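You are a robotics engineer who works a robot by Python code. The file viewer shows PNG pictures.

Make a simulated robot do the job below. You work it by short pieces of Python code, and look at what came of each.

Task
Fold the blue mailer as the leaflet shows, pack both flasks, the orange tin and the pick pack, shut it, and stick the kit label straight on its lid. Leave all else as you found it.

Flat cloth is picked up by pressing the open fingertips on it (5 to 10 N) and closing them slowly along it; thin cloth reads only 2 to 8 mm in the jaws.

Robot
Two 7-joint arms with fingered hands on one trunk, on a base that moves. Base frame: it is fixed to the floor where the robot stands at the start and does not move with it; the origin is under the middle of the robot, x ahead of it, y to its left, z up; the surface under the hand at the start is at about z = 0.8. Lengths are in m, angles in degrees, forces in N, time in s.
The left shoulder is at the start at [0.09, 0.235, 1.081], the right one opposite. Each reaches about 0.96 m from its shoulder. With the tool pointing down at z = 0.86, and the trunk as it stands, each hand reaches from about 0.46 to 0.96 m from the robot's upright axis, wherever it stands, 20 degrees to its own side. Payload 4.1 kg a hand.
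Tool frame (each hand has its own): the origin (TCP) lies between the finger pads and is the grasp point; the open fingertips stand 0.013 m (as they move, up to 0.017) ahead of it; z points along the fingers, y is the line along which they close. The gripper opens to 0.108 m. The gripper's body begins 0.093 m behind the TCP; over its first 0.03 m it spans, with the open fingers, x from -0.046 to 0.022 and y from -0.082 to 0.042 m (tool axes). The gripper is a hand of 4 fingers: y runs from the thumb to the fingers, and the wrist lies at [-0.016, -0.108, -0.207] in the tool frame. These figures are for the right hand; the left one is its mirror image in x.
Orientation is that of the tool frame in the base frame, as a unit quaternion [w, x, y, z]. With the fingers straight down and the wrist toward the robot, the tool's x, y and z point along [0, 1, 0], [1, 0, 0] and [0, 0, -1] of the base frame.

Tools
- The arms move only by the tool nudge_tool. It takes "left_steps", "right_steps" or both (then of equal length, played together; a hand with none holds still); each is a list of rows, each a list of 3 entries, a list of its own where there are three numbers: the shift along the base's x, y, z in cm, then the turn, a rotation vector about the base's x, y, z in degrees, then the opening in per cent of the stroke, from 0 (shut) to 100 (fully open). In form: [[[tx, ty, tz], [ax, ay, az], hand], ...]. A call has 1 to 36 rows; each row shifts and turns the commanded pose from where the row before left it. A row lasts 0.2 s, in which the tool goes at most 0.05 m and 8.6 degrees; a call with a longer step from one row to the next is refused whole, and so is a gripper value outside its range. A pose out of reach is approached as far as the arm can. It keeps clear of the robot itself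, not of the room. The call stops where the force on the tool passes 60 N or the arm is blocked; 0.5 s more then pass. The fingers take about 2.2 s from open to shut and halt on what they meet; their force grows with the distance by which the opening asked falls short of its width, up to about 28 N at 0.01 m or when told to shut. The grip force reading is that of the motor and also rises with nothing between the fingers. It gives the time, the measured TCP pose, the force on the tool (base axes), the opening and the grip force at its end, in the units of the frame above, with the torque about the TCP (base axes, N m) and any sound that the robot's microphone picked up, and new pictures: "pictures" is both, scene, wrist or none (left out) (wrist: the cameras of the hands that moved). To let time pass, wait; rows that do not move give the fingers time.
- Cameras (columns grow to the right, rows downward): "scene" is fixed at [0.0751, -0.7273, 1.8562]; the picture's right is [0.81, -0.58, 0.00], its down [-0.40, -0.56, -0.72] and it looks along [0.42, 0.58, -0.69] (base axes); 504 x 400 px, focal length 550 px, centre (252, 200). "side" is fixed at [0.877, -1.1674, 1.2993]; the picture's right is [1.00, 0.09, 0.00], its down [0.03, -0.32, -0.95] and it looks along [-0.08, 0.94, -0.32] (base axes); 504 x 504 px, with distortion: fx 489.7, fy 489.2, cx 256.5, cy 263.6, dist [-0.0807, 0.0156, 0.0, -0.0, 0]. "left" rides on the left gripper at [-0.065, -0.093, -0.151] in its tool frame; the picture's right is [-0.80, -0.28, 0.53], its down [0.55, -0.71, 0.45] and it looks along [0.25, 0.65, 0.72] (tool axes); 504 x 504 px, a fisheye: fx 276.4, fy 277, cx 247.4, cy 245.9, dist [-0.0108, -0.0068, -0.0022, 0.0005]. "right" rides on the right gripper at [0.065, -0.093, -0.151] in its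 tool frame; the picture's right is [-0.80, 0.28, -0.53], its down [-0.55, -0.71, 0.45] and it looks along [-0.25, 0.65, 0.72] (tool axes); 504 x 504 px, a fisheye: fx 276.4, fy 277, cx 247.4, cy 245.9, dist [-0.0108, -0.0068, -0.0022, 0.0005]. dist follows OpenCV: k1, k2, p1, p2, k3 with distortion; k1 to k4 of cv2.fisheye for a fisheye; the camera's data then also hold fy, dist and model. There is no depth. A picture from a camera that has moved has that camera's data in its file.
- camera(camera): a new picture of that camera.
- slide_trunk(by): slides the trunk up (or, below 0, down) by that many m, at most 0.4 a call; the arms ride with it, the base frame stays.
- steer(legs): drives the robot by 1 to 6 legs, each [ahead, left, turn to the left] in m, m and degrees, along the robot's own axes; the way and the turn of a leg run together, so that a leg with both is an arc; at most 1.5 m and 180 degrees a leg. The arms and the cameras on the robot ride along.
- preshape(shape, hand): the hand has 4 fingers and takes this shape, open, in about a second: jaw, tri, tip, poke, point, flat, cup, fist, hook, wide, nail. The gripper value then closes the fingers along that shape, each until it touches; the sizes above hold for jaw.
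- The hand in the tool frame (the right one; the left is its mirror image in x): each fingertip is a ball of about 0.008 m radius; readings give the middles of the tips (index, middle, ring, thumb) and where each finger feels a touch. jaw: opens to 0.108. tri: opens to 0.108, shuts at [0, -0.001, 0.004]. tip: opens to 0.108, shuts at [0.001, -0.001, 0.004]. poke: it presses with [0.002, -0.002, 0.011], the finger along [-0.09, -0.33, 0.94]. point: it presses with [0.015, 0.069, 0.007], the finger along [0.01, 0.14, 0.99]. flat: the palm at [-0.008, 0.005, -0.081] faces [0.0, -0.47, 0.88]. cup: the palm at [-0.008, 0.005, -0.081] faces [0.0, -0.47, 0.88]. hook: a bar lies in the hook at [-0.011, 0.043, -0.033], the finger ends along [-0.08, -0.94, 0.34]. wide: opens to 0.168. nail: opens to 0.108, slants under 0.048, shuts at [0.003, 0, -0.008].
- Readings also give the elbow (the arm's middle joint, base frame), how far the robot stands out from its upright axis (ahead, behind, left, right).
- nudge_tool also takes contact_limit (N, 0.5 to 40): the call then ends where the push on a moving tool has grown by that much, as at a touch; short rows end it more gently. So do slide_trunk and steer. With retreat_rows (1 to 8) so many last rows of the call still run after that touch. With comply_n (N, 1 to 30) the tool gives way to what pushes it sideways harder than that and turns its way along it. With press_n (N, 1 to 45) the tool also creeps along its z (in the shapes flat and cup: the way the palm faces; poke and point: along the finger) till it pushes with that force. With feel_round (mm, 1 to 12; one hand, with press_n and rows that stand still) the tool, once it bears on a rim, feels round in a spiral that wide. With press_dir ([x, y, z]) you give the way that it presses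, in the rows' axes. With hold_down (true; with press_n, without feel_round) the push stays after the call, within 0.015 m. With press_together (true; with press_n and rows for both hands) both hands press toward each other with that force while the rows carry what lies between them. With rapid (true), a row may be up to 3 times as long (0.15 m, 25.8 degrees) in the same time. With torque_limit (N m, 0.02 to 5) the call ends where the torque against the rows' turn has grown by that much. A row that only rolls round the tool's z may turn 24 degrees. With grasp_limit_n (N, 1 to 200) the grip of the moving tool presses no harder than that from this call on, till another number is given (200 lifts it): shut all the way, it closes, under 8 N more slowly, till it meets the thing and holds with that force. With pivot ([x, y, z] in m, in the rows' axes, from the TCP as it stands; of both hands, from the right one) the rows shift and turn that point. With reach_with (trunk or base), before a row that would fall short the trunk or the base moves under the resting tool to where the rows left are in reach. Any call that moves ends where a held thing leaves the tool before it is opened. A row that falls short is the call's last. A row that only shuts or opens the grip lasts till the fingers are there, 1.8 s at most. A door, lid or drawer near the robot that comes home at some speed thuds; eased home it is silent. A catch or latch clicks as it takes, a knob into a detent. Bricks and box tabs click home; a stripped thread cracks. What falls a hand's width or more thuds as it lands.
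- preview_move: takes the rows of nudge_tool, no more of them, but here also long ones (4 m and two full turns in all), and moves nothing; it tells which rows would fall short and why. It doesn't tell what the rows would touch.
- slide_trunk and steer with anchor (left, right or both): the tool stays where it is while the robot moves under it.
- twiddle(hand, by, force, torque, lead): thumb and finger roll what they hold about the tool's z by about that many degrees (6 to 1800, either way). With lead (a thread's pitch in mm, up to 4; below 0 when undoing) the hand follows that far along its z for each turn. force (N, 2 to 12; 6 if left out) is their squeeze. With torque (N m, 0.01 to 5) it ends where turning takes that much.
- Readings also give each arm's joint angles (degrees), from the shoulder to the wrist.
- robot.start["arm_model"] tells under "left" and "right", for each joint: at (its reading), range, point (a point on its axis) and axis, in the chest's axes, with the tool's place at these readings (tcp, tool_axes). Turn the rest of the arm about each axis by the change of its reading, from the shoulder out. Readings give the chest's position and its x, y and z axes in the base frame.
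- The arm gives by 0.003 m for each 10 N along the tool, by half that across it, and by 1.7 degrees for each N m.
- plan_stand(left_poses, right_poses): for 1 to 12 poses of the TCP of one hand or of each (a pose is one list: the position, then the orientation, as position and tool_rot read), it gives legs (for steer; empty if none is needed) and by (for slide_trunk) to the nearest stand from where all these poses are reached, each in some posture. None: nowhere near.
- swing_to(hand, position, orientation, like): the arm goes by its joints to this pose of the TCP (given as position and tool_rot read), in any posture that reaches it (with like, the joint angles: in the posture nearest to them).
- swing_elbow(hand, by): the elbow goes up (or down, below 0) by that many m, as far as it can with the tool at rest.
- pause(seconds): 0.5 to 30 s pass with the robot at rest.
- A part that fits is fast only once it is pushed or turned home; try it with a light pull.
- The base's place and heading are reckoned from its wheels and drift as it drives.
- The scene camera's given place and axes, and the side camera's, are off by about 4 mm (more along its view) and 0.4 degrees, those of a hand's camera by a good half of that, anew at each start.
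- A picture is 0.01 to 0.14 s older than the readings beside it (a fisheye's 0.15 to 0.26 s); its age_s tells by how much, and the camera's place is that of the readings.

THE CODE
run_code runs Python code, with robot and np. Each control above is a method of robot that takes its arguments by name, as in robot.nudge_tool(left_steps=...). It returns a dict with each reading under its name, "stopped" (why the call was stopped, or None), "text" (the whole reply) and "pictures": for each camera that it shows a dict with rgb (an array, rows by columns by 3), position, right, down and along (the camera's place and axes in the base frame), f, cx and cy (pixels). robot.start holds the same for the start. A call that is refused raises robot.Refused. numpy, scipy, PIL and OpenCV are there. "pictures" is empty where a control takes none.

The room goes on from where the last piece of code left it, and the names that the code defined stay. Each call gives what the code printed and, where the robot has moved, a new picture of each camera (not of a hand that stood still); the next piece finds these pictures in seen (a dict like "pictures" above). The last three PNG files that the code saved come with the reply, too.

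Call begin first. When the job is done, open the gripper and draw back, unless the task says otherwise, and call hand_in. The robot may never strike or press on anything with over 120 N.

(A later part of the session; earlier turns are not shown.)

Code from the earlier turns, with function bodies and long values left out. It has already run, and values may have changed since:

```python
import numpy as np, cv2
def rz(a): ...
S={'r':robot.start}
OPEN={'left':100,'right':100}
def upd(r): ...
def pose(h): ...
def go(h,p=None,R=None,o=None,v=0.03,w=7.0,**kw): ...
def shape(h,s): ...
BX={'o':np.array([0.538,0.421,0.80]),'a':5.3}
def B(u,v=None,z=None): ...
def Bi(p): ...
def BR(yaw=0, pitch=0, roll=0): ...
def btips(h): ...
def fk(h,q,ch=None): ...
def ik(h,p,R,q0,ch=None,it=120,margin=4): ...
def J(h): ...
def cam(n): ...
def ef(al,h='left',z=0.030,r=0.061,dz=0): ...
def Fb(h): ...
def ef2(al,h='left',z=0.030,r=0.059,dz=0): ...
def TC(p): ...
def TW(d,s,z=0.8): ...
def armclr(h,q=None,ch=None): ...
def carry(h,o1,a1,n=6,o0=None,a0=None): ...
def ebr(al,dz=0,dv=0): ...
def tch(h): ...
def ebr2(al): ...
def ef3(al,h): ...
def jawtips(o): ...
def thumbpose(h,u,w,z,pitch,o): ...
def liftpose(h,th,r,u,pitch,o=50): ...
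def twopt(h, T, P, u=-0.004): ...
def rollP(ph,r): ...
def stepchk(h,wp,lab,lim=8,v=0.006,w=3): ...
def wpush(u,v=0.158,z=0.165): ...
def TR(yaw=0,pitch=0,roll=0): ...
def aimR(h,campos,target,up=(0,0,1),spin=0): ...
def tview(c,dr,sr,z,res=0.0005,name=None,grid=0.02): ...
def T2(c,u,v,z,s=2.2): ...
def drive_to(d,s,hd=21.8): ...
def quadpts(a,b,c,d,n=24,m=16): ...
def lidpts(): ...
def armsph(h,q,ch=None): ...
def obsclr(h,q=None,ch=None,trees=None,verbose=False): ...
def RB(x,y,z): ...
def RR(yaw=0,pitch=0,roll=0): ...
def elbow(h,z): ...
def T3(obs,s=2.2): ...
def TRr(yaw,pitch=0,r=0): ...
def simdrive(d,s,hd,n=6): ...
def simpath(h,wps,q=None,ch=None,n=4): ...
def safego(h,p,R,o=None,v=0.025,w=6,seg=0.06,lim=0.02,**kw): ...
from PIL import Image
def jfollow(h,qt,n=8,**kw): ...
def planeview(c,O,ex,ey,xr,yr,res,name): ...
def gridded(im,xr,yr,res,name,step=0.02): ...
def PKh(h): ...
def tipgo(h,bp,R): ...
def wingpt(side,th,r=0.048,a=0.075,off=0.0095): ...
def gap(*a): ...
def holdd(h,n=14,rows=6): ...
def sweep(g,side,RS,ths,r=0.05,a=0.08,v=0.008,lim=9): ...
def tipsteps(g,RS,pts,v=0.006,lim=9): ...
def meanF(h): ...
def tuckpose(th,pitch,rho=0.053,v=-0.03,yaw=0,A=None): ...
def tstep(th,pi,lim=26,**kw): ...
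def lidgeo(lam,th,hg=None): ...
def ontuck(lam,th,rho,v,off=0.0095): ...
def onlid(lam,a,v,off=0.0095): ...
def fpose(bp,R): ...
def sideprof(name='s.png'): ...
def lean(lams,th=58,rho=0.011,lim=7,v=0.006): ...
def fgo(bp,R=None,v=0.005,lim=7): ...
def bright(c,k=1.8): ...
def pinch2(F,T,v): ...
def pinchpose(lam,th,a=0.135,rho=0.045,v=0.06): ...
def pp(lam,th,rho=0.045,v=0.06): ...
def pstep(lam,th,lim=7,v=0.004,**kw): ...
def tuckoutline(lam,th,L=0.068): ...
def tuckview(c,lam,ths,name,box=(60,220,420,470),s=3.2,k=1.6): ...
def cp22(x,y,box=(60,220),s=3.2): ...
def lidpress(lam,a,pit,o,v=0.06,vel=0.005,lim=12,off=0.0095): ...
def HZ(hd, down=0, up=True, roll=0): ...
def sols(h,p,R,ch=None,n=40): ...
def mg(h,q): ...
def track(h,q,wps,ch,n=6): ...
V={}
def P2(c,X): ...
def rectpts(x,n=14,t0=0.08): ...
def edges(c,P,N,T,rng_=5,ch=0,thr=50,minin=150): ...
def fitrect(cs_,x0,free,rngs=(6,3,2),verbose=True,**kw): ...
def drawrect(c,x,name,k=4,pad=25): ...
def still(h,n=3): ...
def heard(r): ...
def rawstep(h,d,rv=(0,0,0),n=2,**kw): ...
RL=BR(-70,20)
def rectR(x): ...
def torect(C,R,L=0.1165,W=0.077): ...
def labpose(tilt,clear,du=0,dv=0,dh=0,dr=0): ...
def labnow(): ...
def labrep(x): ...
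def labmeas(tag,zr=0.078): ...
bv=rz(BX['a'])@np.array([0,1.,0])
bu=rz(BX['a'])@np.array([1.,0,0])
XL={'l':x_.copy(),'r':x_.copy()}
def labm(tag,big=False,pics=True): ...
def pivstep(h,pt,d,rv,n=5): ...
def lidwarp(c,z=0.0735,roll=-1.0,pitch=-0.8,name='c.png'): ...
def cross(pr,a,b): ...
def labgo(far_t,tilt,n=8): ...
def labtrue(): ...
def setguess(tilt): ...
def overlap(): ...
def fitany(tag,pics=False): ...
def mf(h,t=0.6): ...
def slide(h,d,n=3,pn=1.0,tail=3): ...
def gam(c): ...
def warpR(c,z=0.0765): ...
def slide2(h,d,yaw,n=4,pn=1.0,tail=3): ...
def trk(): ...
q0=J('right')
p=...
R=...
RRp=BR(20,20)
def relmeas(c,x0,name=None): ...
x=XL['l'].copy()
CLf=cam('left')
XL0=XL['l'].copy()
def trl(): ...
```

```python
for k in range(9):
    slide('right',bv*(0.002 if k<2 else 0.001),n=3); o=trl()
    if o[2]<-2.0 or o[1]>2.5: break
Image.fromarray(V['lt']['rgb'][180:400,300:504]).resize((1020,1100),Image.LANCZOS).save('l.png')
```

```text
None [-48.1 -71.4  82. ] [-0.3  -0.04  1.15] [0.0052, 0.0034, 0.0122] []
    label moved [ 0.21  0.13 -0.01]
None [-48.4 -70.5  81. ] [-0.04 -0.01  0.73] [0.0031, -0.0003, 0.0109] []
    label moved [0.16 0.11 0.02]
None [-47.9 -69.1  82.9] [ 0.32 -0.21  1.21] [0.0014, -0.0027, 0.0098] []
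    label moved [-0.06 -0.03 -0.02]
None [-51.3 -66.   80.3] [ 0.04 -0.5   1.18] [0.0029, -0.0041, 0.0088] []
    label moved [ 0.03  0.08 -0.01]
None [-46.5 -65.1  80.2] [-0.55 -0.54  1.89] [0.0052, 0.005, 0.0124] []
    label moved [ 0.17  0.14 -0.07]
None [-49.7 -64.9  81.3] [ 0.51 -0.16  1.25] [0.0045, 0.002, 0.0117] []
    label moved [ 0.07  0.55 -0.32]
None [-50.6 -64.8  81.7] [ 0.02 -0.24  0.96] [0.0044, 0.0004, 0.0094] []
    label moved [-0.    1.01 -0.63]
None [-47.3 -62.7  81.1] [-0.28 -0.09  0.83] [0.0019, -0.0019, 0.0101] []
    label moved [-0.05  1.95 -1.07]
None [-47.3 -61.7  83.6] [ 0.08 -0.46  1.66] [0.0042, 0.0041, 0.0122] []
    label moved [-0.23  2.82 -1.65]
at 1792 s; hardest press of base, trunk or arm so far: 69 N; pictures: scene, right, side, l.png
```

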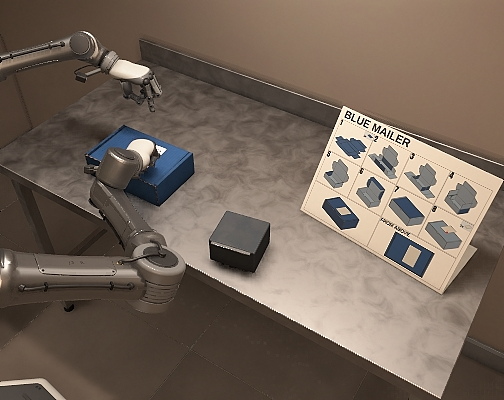

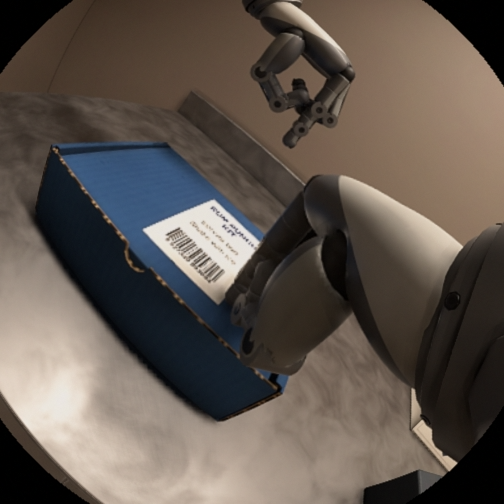

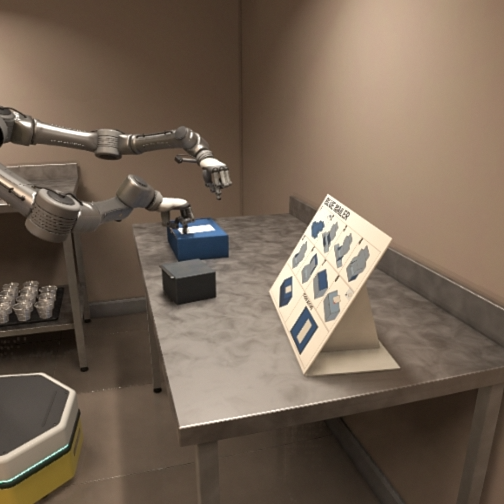

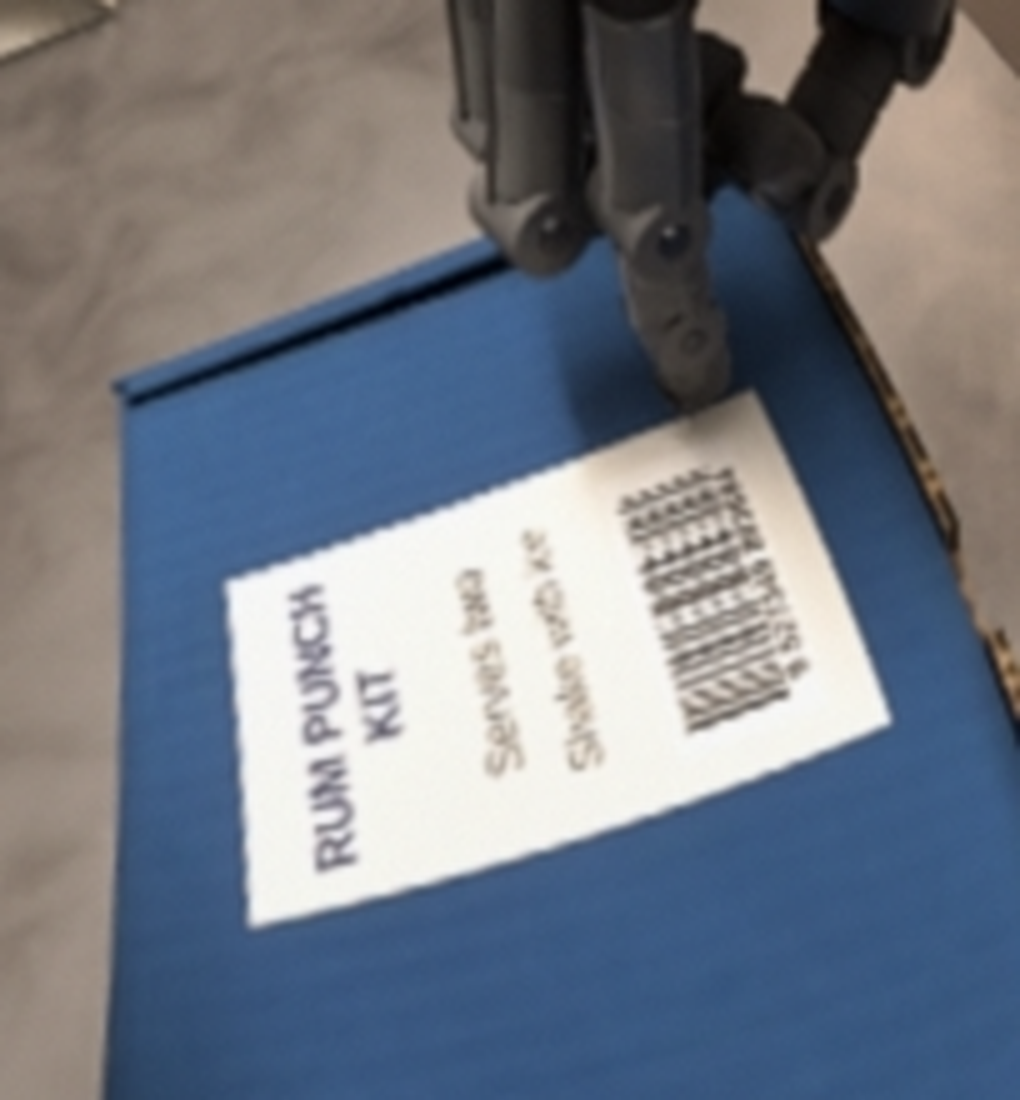

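```python
slide('right',bv*0.0013,n=3); o=trl()
r=rawstep('right',-bv*0.003+[0,0,0.006],n=3); o=trl()
safego('right',B(-0.05,-0.105,0.17)-RRp@PKh('right'),RRp,None,v=0.03,lim=0.0)
upd(robot.pause(seconds=0.5))
XL['l']=relmeas(cam('left'),XL['l'],'c.png'); labrep(XL['l'])
safego('left',B(0.049,0.030,0.115)-RL@PKh('left'),RL,None,v=0.02,lim=0.0)
go('left',B(0.049,0.030,0.089)-RL@PKh('left'),RL,None,v=0.008,w=3,contact_limit=2,ok=True)
print(mf('left'),btips('left')[0])
CR=cam('right'); XL['r']=fitrect([CR],XL['l']+[0,0,0.003,0,1,0.5,0,0],[0,1,2,3,4,5],rngs=(10,6,3,2),minin=150); labrep(XL['r'])
XR0=XL['r'].copy(); XG0=fitrect([gam(CR)],XR0,[0,1,3],rngs=(4,2),minin=170,verbose=False)
drawrect(CR,XL['r'],'r.png',k=6,pad=50)
```

```text
None [-44.6 -60.6  81.7] [-0.55 -0.2   1.86] [0.004, 0.008, 0.0125] []
    label moved [-0.05  3.77 -2.16]
    label moved [-0.29  4.   -2.34]
right [ 0.135  -0.0845  0.9736] {'leaf': 0.402, 'lid': 0.096, 'disp': 0.205, 'wall': 0.535, 'table': 0.279} [59, 46, -68, 110, 22, -52, 64] 1.1063
label u -0.3 v -18.4 skew 1.02 | rear [82.6 82.8 82.6 82.6 82.6 82.4 82.2] gaps [135.8 136.  136.  135.8 135.8] [ -99.   -99.2  -99.6 -100.  -100.2] tilt -1.6 -1.2
far edge (mm) [ 57.4 -17.   72.4] centre [ -0.8 -18.2  70.8] hd 1.2 tilt -1.6 roll -1.2
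left [0.2358 0.055  0.9164] {'leaf': 0.483, 'lid': 0.038, 'disp': 0.337, 'wall': 0.43, 'table': 0.224} [59, 41, -50, 75, 98, -43, -36] 1.1014
t=1800.0 | l box=[52.3, 33.6, 92.4] F=[-0.5, -0.2, -0.3] op=0.0004 g=0.0
    hardest press of base, trunk or arm so far: 69 N
    stops so far: 1
[-0.27  0.09 -0.23] [50.5 31.  91. ]
[0.5332, 0.4116, 0.8747, 23.7133, -1.3313, 0.2986, 0.1165, 0.077] [56] med 0.03 rms 0.08
far edge (mm) [ 59.9 -13.7  76. ] centre [  1.7 -15.2  74.7] hd 1.44 tilt -1.3 roll 0.3
at 1801 s; hardest press of base, trunk or arm so far: 69 N; pictures: scene, right, left, side, c.png, r.png
```

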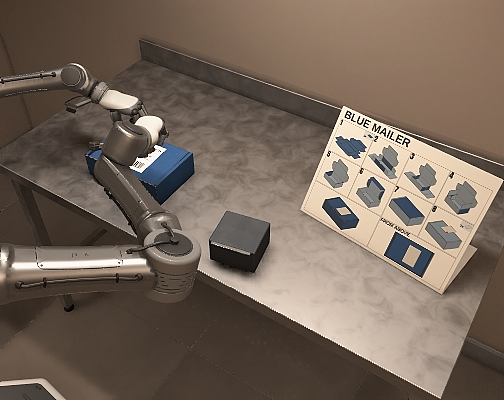

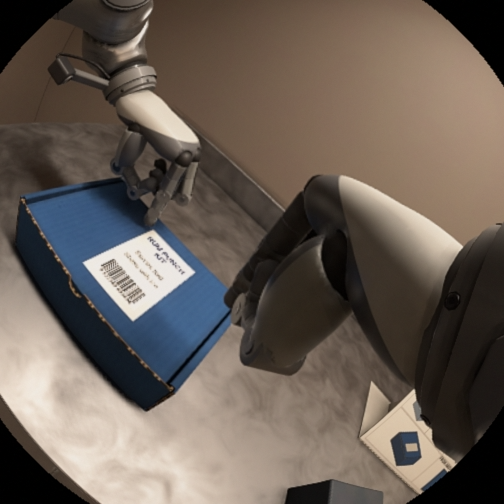

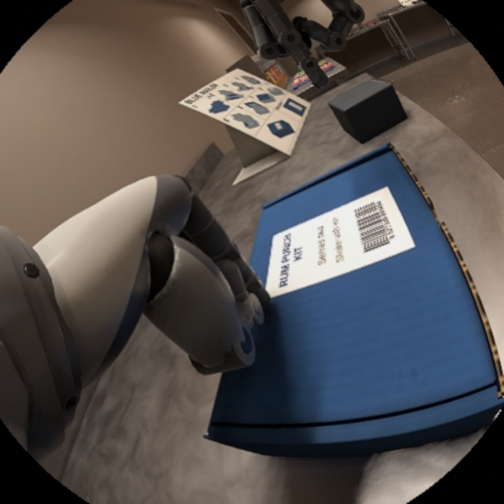

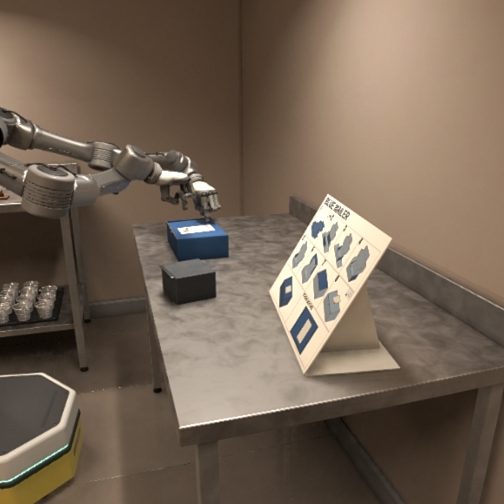

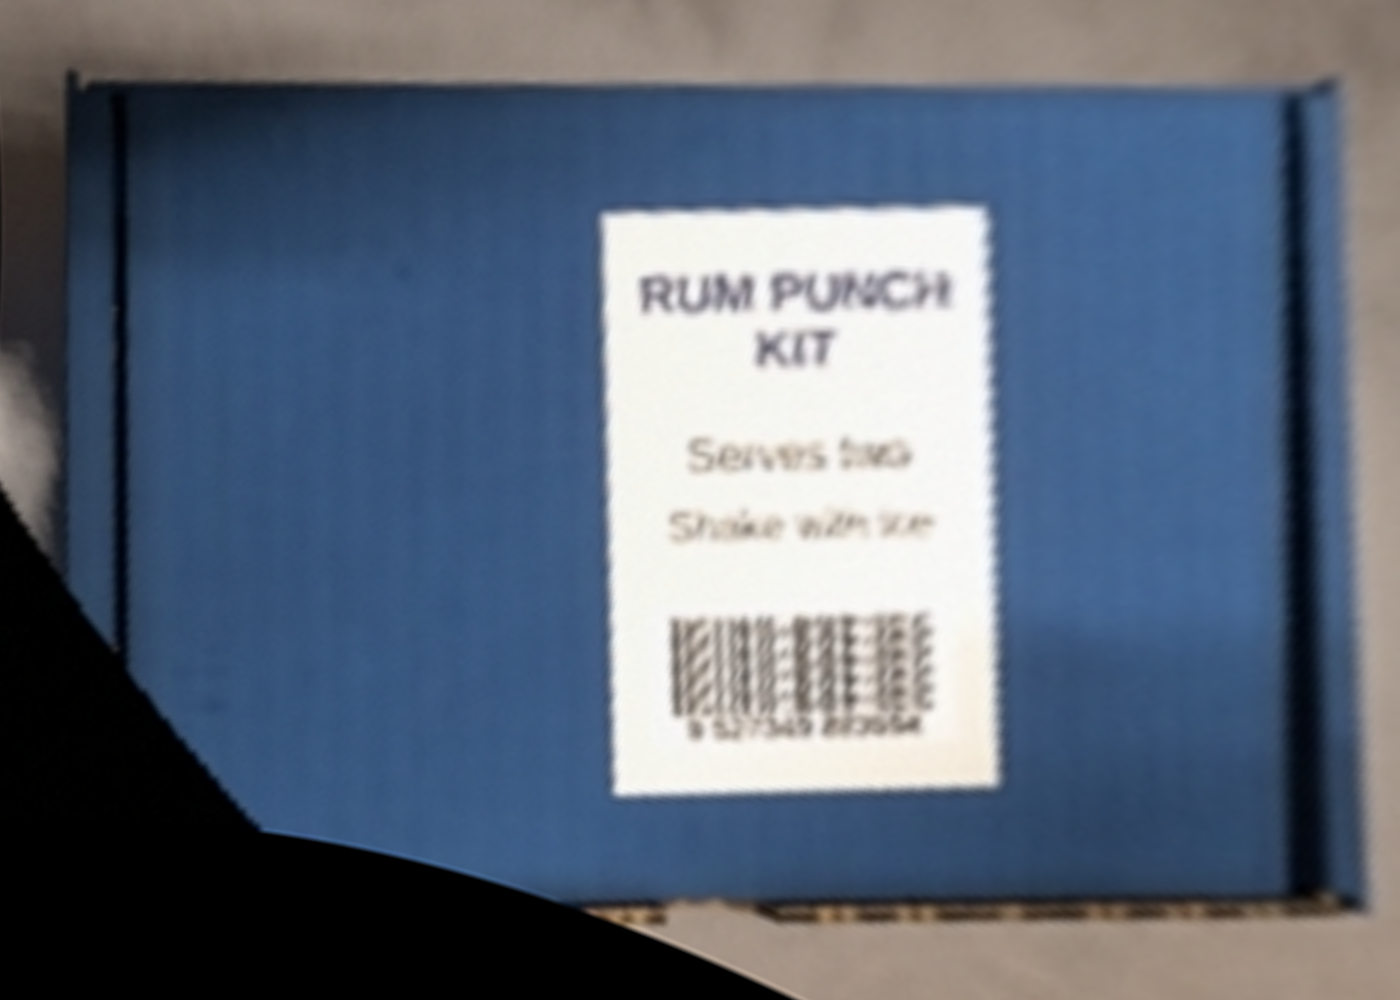

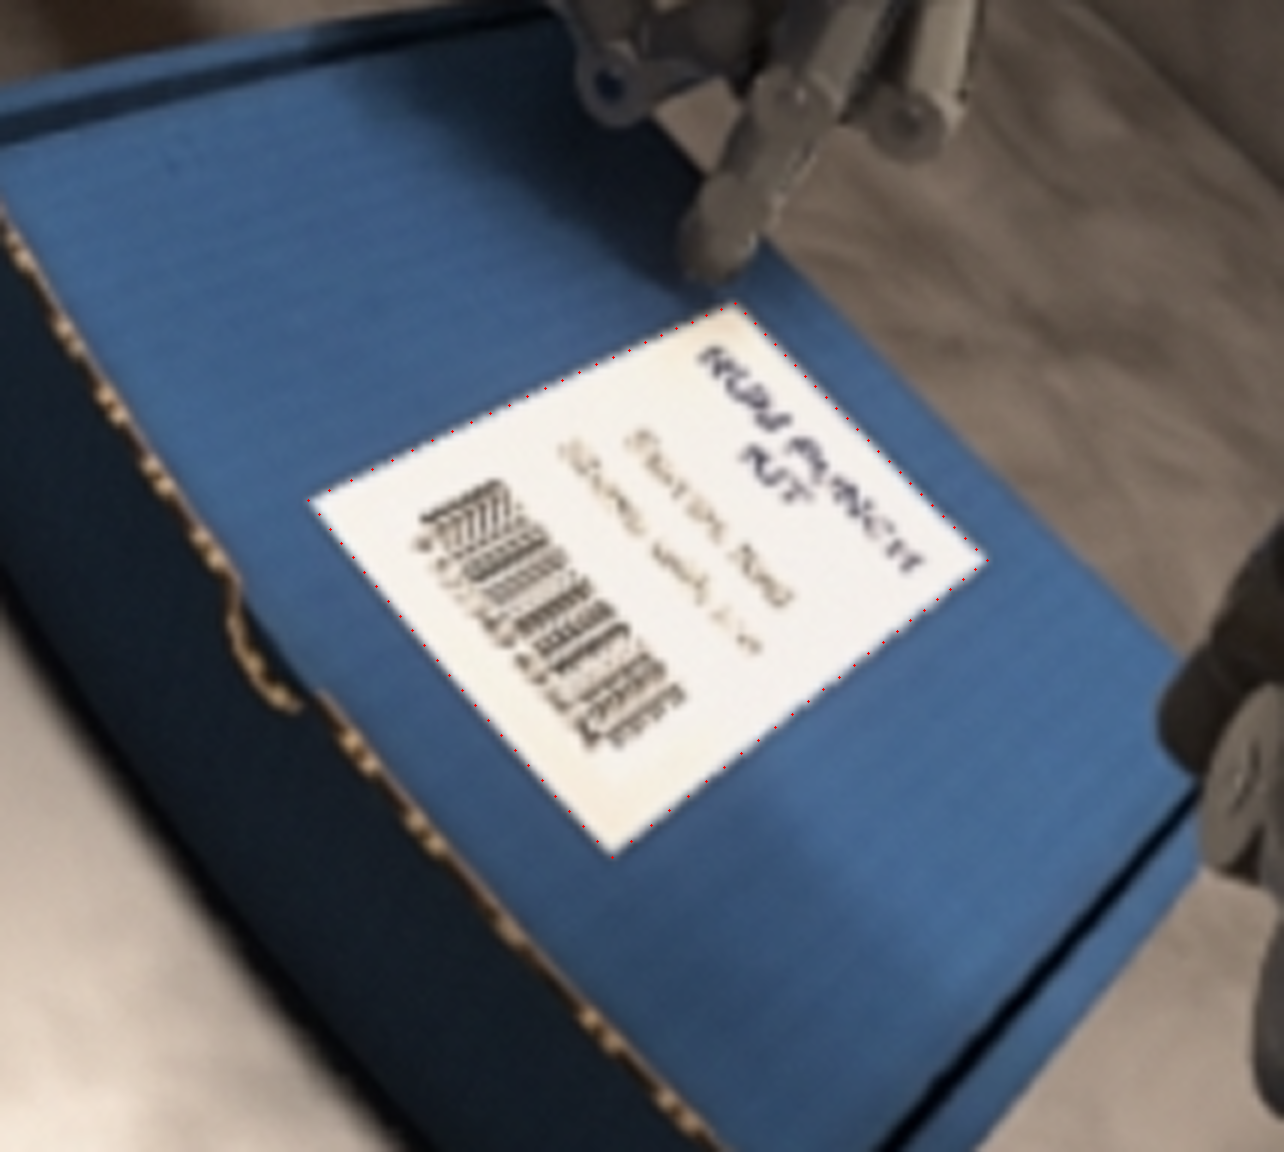

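```python
r=rawstep('left',-bu*0.002+[0,0,-0.002],n=2)
for k in range(4):
    slide('left',[0,0,0],n=5)
    if S['r']['left_mean force'][2]>0.5: break
trk()
for k in range(12):
    slide('left',-bv*0.0009,n=3); o=trk()
    if o[2]<-0.8 or o[1]<-1.7: break
drawrect(V['rt'],XL['r'],'r.png',k=6,pad=50)
```

```text
None [46.7 32.7 82.8] [-0.12  0.03  0.15] [-0.0029, -0.0033, 0.0102] []
None [49.5 30.6 84.6] [ 0.06 -0.08  1.57] [-0.0054, 0.0049, 0.0112] []
    label moved [[-0.01, 0.1, 0.01], [-0.0, 0.03, -0.07]]
None [46.5 32.9 82.9] [-0.07 -0.36  1.18] [-0.0024, -0.0043, 0.0088] []
    label moved [[0.01, 0.06, -0.01], [0.04, 0.09, 0.02]]
None [48.3 32.9 83.7] [-0.06  0.12  1.53] [-0.0043, 0.0016, 0.011] []
    label moved [[-0.01, -0.09, -0.02], [0.05, -0.06, 0.05]]
None [45.  29.9 84.7] [-0.36 -0.2   0.87] [-0.0032, -0.004, 0.0086] []
    label moved [[-0.29, -3.48, -2.65], [-0.31, -3.46, -2.59]]
at 1810 s; hardest press of base, trunk or arm so far: 69 N; pictures: scene, left, side, r.png
```

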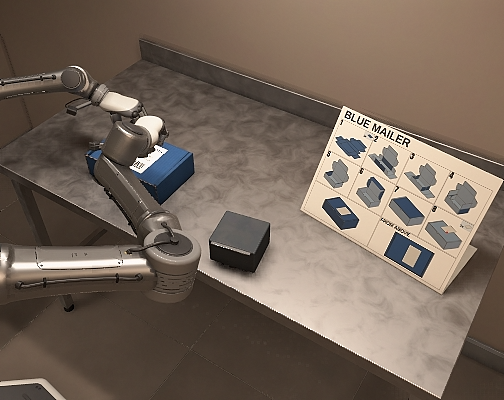

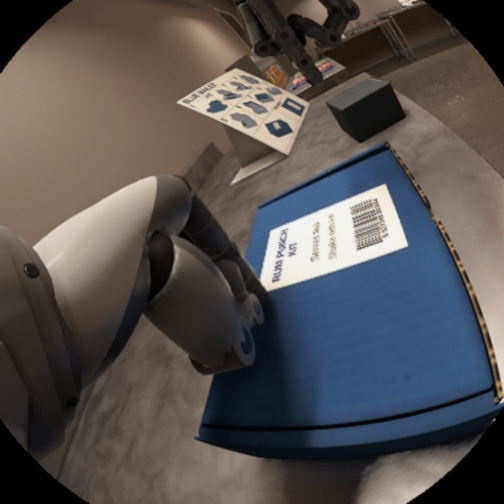

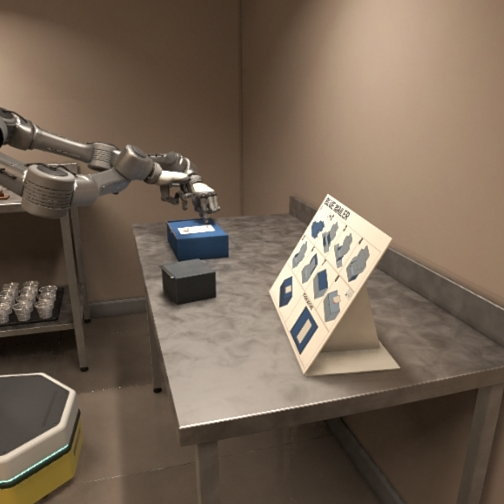

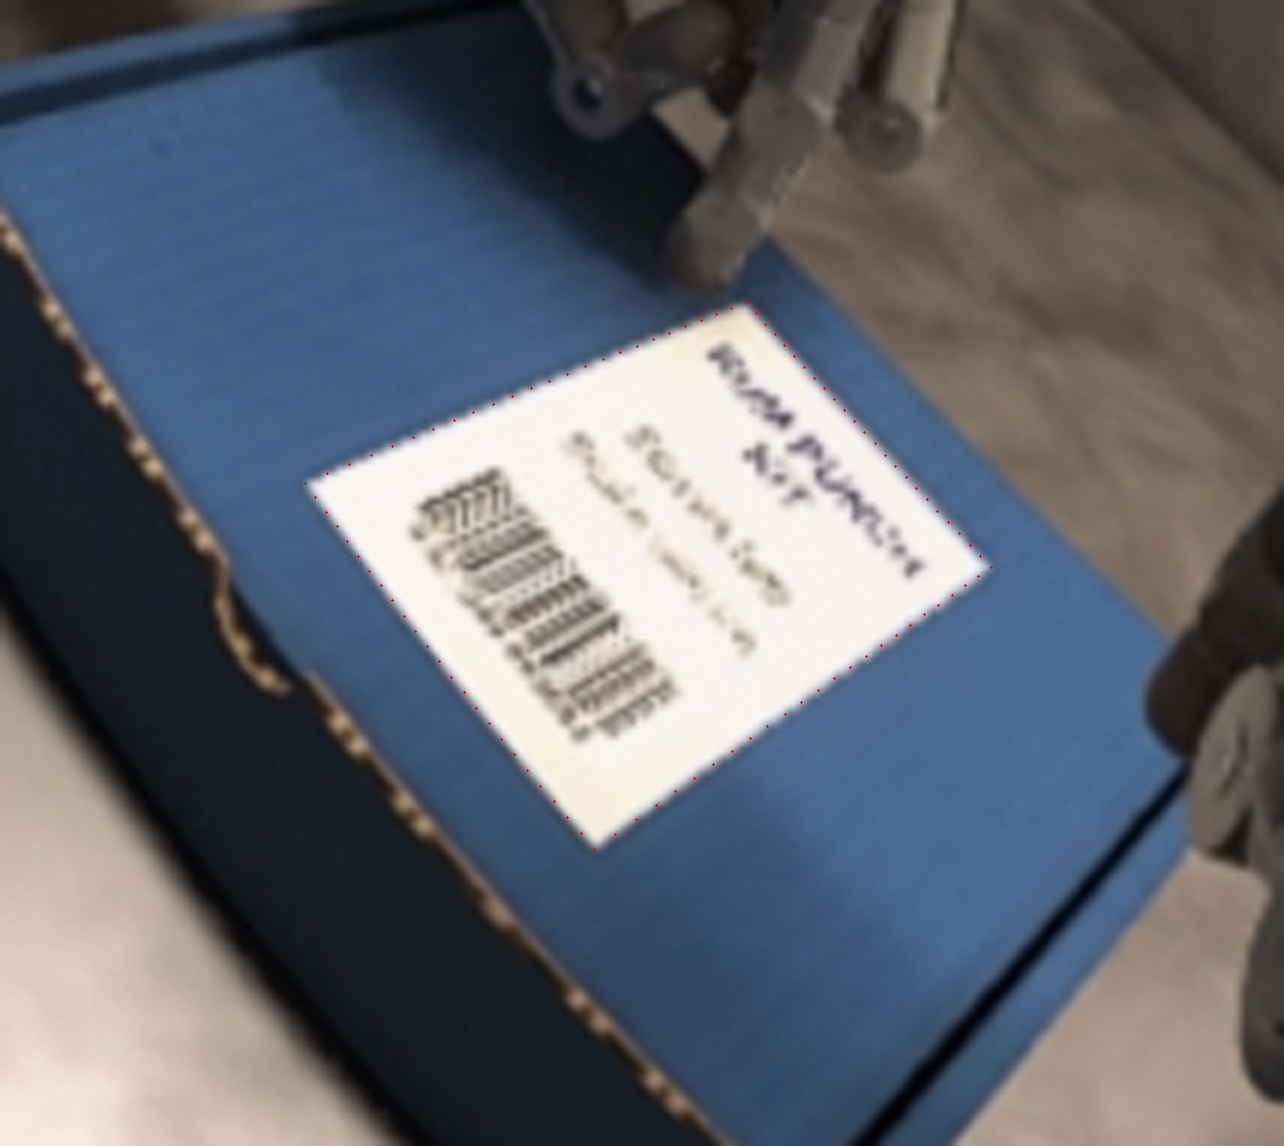

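```python
r=rawstep('left',bv*0.004+[0,0,0.006],n=3); trk()
safego('left',B(0.085,0.035,0.18)-RL@PKh('left'),RL,None,v=0.02,lim=0.0)
qr,e=ik('right',B(0.048,-0.072,0.085)-RRp@PKh('right'),RRp,J('right')); c,r_=armsph('right',qr); cl,rl=armsph('left',J('left'))
g=(np.linalg.norm(c[:,None]-cl[None],axis=2)-r_[:,None]-rl[None]).min(); print('gap',g,e,armclr('right',qr))
assert g>0.02
safego('right',B(-0.02,-0.09,0.12)-RRp@PKh('right'),RRp,None,v=0.03,lim=0.0)
safego('right',B(0.048,-0.073,0.11)-RRp@PKh('right'),RRp,None,v=0.03,lim=0.0)
go('right',B(0.048,-0.073,0.088)-RRp@PKh('right'),RRp,None,v=0.008,w=3,contact_limit=2,ok=True)
print(mf('right'),btips('right')[0])
x=XL['l'].copy(); x[:3]-=bv*0.0035; x[3]-=2.6
CLf=cam('left'); XL['l']=fitrect([CLf],x,[0,1,2,3,4,5],rngs=(10,5,3,2),minin=150); labrep(XL['l']); XL0=XL['l'].copy()
drawrect(CLf,XL['l'],'l.png',k=6,pad=40)
```

```text
label moved [[-0.26, -3.51, -2.64], [-0.3, -3.56, -2.64]]
left [0.2767 0.0602 0.9815] {'leaf': 0.489, 'lid': 0.101, 'disp': 0.369, 'wall': 0.391, 'table': 0.281} [66, 39, -47, 65, 102, -51, -40] 1.1357
gap 0.08191929173601074 4.925875438512929e-05 0.19023998401067138
right [ 0.1672 -0.0685  0.9232] {'leaf': 0.38, 'lid': 0.043, 'disp': 0.157, 'wall': 0.505, 'table': 0.225} [57, 39, -69, 100, 18, -47, 62] 1.0764
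right [ 0.236  -0.0504  0.9153] {'leaf': 0.373, 'lid': 0.037, 'disp': 0.154, 'wall': 0.437, 'table': 0.221} [62, 32, -71, 83, 23, -40, 59] 1.0858
t=1818.6 | r box=[45.8, -74.6, 89.9] F=[-0.9, -0.4, 1.1] op=0.0002 g=0.1
    hardest press of base, trunk or arm so far: 69 N
    stops so far: 1
[-0.03  0.23  0.24] [ 46.4 -73.4  87.1]
[0.5337, 0.4046, 0.8699, 20.7741, -1.4703, -0.9683, 0.1165, 0.077] [53] med 0.02 rms 0.09
far edge (mm) [ 57.7 -23.5  71.4] centre [ -0.5 -21.9  69.9] hd -1.5 tilt -1.5 roll -1.0
at 1819 s; hardest press of base, trunk or arm so far: 69 N; pictures: scene, right, left, side, l.png
```

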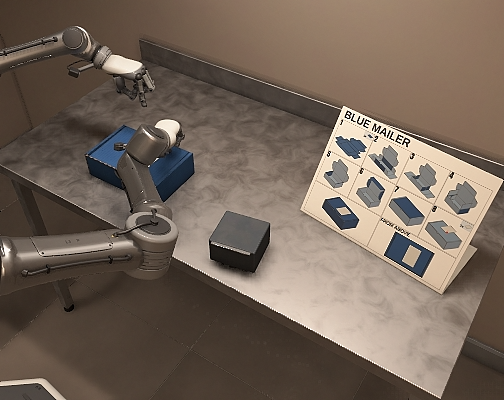

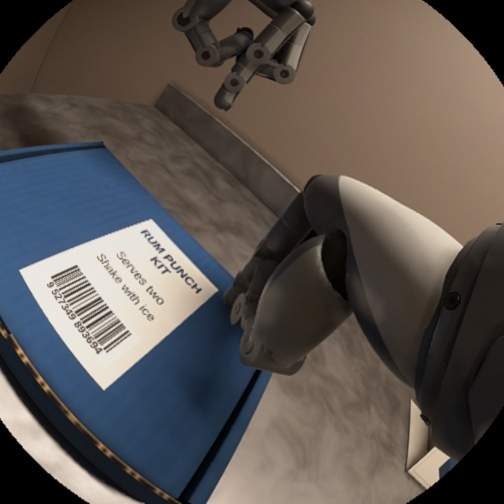

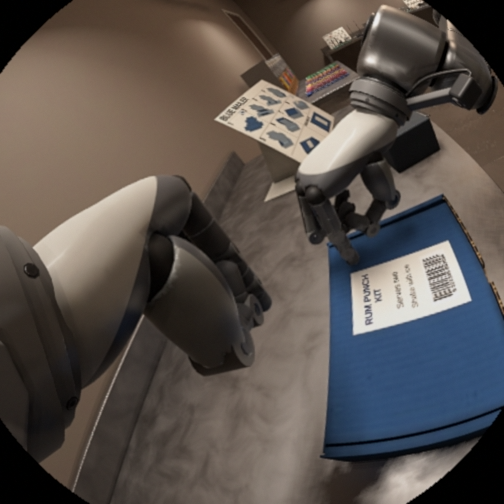

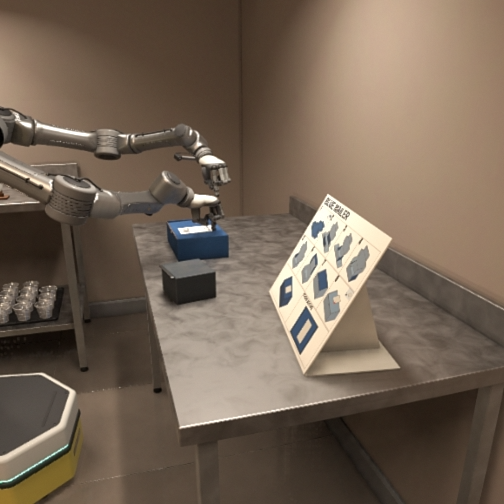

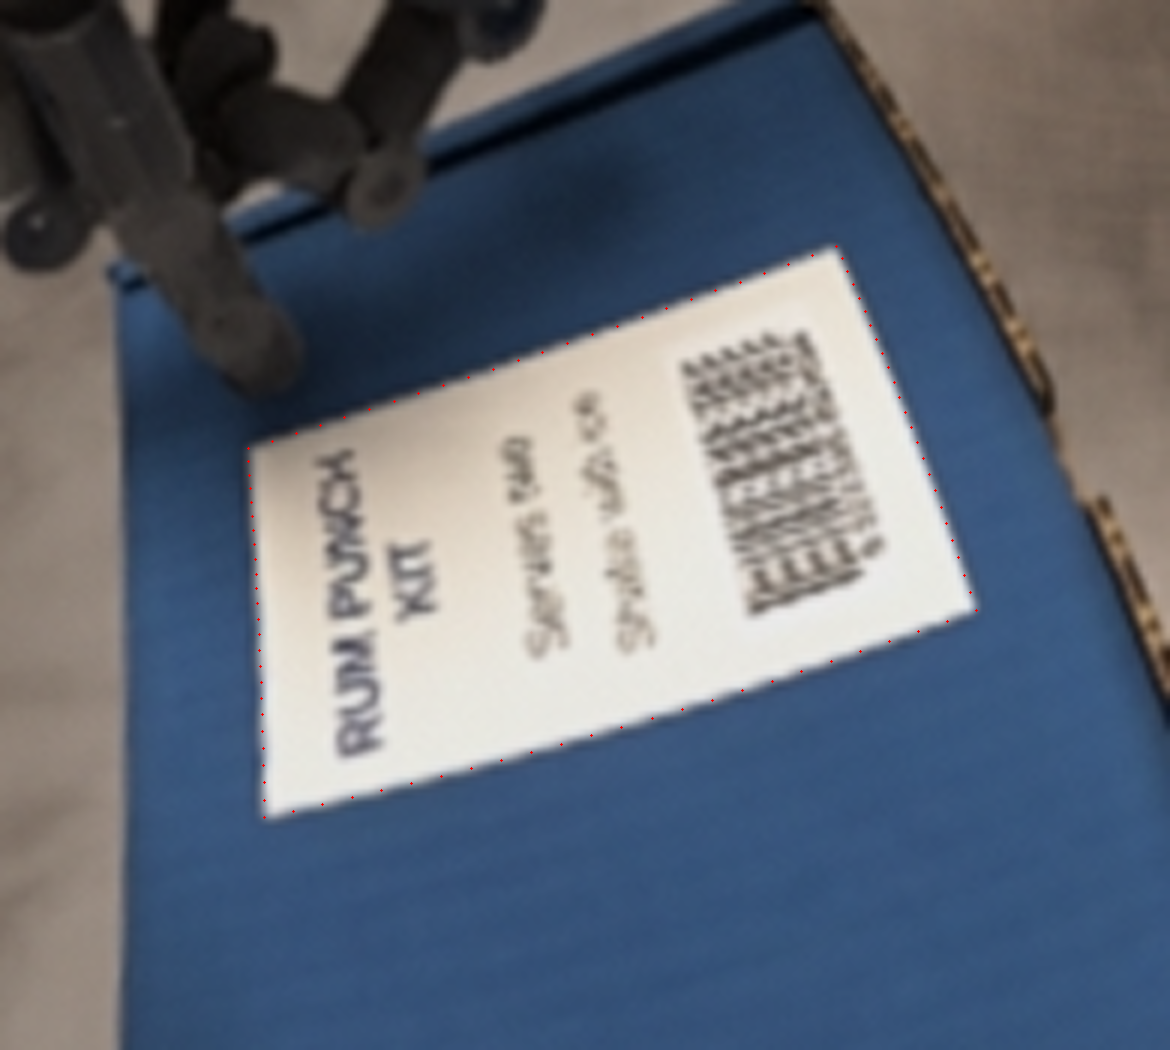

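```python
for k in range(4):
    slide('right',[0,0,0],n=4)
    if S['r']['right_mean force'][2]>0.5: break
trl()
for k in range(20):
    slide('right',bv*(0.0015 if k<3 else 0.0007),n=3); o=trl()
    if o[2]>1.35: break
r=rawstep('right',-bv*0.004+[0,0,0.006],n=3); o=trl()
safego('right',B(-0.02,-0.13,0.17)-RRp@PKh('right'),RRp,None,v=0.03,lim=0.0)
upd(robot.pause(seconds=0.5))
XL['l']=relmeas(cam('left'),XL['l'],'c.png'); labrep(XL['l'])
```

```text
None [ 49.5 -72.4  83. ] [0.17 0.   0.25] None []
None [ 47.3 -72.8  82.8] [-0.41 -0.07  1.46] [0.0031, 0.0013, 0.0109] []
    label moved [ 0.02  0.05 -0.01]
None [ 46.  -70.7  82.8] [ 0.51 -0.23  1.36] [0.0035, -0.0033, 0.0082] []
    label moved [ 0.03  0.06 -0.  ]
None [ 49.  -68.7  83.8] [-0.44 -0.54  1.54] [0.0036, 0.006, 0.0124] []
    label moved [0.16 0.24 0.04]
None [ 45.9 -67.5  84.5] [-0.12 -0.31  0.57] None []
    label moved [0.03 0.03 0.01]
None [ 46.6 -66.2  83.7] [ 0.05 -0.45  1.83] [0.005, 0.0023, 0.0123] []
    label moved [0.31 0.31 0.08]
None [ 47.3 -64.4  85. ] [-0.13 -0.87  1.9 ] [0.006, 0.0025, 0.0126] []
    label moved [0.22 0.22 0.01]
None [ 51.4 -63.6  83.3] [ 0.2  -0.01  0.94] [0.0056, 0.0057, 0.0123] []
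    label moved [0.06 0.26 0.33]
None [ 45.7 -64.6  83.2] [0.21 0.33 0.38] [0.0029, -0.0051, 0.0092] []
    label moved [0.05 0.39 0.34]
None [ 45.1 -64.2  83.4] [-0.49 -0.4   1.51] [0.002, -0.0025, 0.0094] []
    label moved [0.09 0.63 0.41]
None [ 48.6 -62.   83.1] [-0.47 -0.22  1.7 ] [0.0032, 0.0032, 0.0111] []
    label moved [-0.21  1.32  1.16]
None [ 45.6 -62.4  84.7] [ 0.22 -0.08  0.83] [0.0033, -0.0007, 0.0103] []
    label moved [-0.28  1.48  1.39]
    label moved [-0.31  1.47  1.37]
right [ 0.1679 -0.1104  0.9709] {'leaf': 0.363, 'lid': 0.093, 'disp': 0.188, 'wall': 0.503, 'table': 0.274} [60, 46, -67, 104, 26, -47, 60] 1.1166
label u -0.8 v -20.6 skew -0.28 | rear [83.2 83.2 83.2 83.2 83.  82.8 82.8] gaps [138.  137.8 137.8 137.6 137.6] [-96.4 -96.8 -97.2 -97.4 -97.8] tilt -1.7 -1.1
far edge (mm) [ 57.5 -20.1  71.7] centre [ -0.8 -20.1  70. ] hd -0.04 tilt -1.7 roll -1.1
at 1842 s; hardest press of base, trunk or arm so far: 69 N; pictures: scene, right, side, c.png
```

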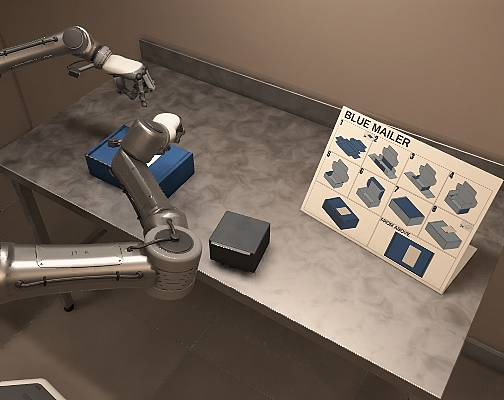

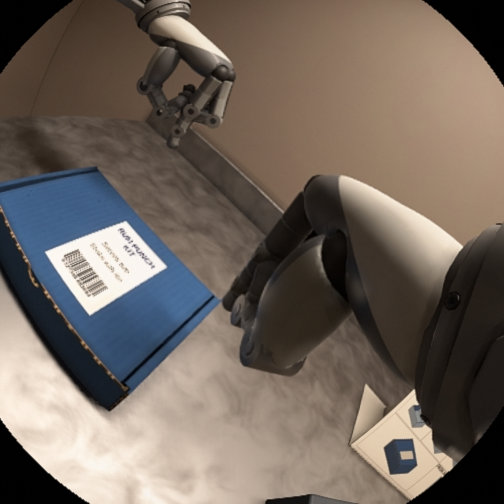

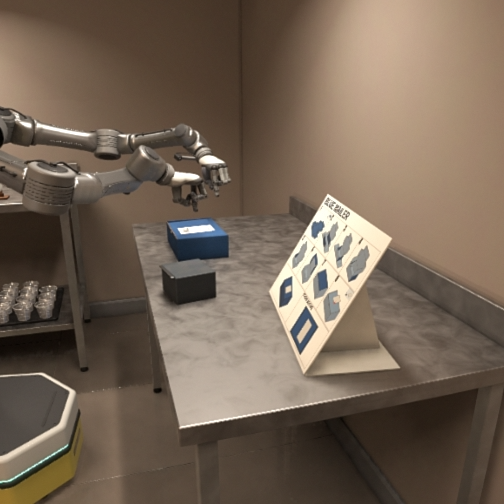

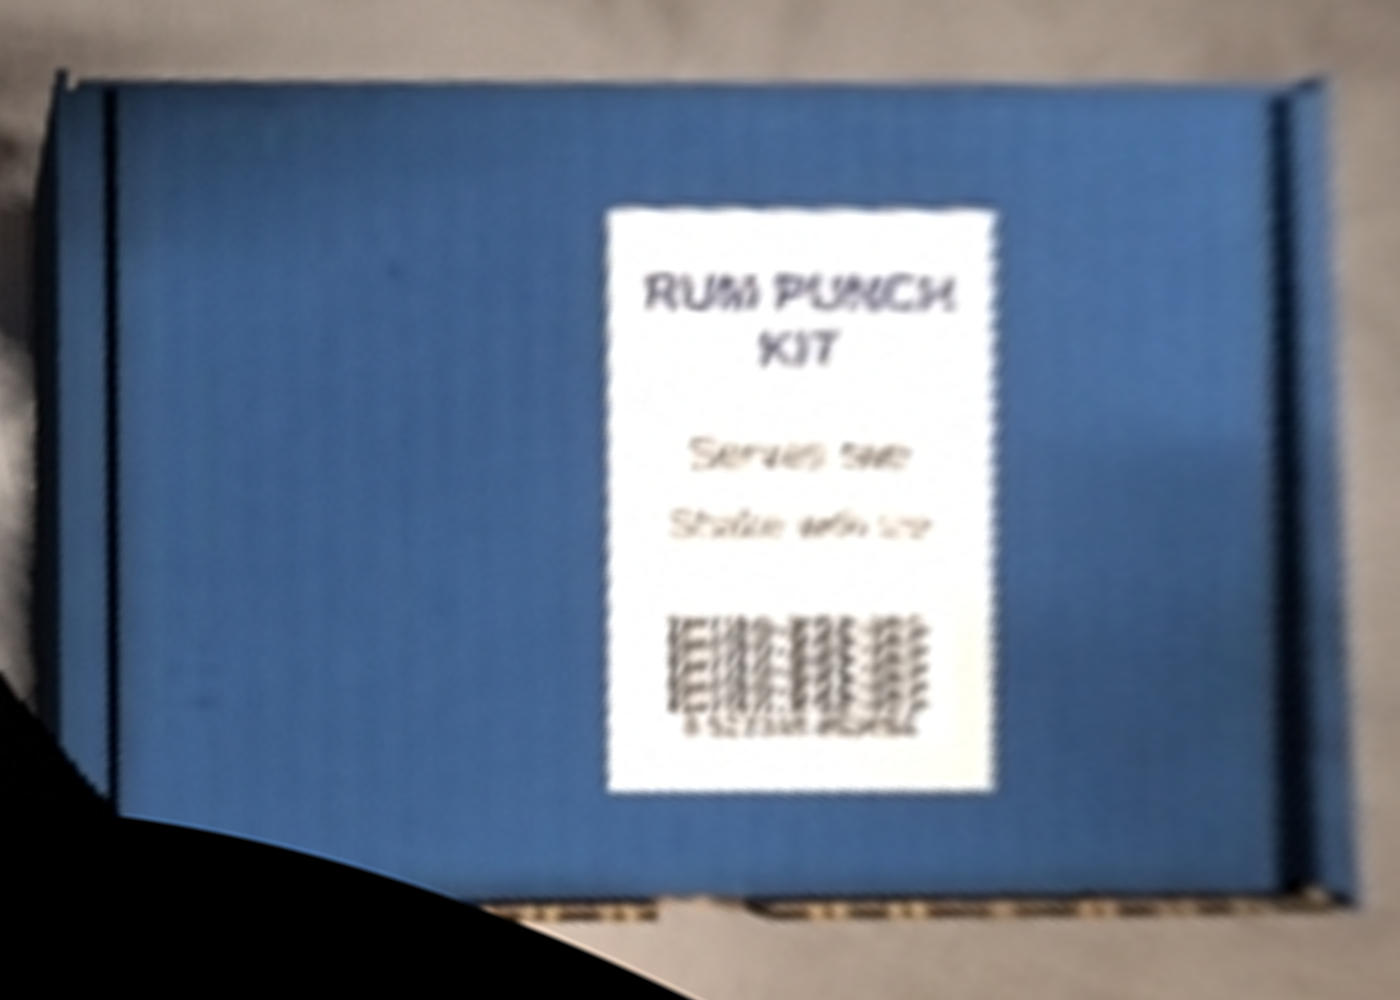

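```python
CLf=cam('left'); XL0=XL['l'].copy()
def pressat(u,v,n=9,rows=12,hover=0.089):
    go('right',B(u,v,hover+0.003)-RRp@PKh('right'),RRp,None,v=0.012,w=3,quiet=True,ok=True,contact_limit=4)
    for k in range(6):
        r=upd(robot.nudge_tool(right_steps=[[[0,0,0],[0,0,0],OPEN['right']]]*4,press_n=2,press_dir=[0,0,-1]))
        if r['right_mean force'][2]>0.8: break
    r=upd(robot.nudge_tool(right_steps=[[[0,0,0],[0,0,0],OPEN['right']]]*rows,press_n=n,press_dir=[0,0,-1])); h1=heard(r)
    F=mf('right',1.0); print((u,v),r['stopped'],btips('right')[0],F,h1)
    r=rawstep('right',[0,0,0.011],n=4); 
safego('right',B(0,-0.021,0.12)-RRp@PKh('right'),RRp,None,v=0.03,lim=0.0)
pressat(0,-0.021,9)
safego('right',B(-0.02,-0.10,0.14)-RRp@PKh('right'),RRp,None,v=0.03,lim=0.0)
trl(); XL['l']=relmeas(cam('left'),XL['l'],'c.png'); labrep(XL['l'])
```

```text
right [ 0.1909 -0.0012  0.9244] {'leaf': 0.434, 'lid': 0.043, 'disp': 0.163, 'wall': 0.481, 'table': 0.224} [60, 30, -70, 92, 18, -49, 63] 1.0667
(0, -0.021) None [  4.2 -20.3  82.5] [-2.57  0.46  8.8 ] []
right [ 0.1688 -0.0806  0.9402] {'leaf': 0.378, 'lid': 0.06, 'disp': 0.168, 'wall': 0.504, 'table': 0.242} [57, 41, -67, 101, 21, -48, 61] 1.0818
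    label moved [ 0.55  0.23 -0.02]
label u -0.7 v -20.7 skew -0.33 | rear [83.  83.2 83.  83.  83.  82.8 82.8] gaps [138.2 138.2 138.  138.  137.8] [-96.6 -97.  -97.2 -97.6 -97.6] tilt -1.5 -1.0
far edge (mm) [ 58.  -20.3  71. ] centre [ -0.2 -20.2  69.5] hd -0.12 tilt -1.5 roll -1.0
at 1857 s; hardest press of base, trunk or arm so far: 69 N; pictures: scene, right, side, c.png
```

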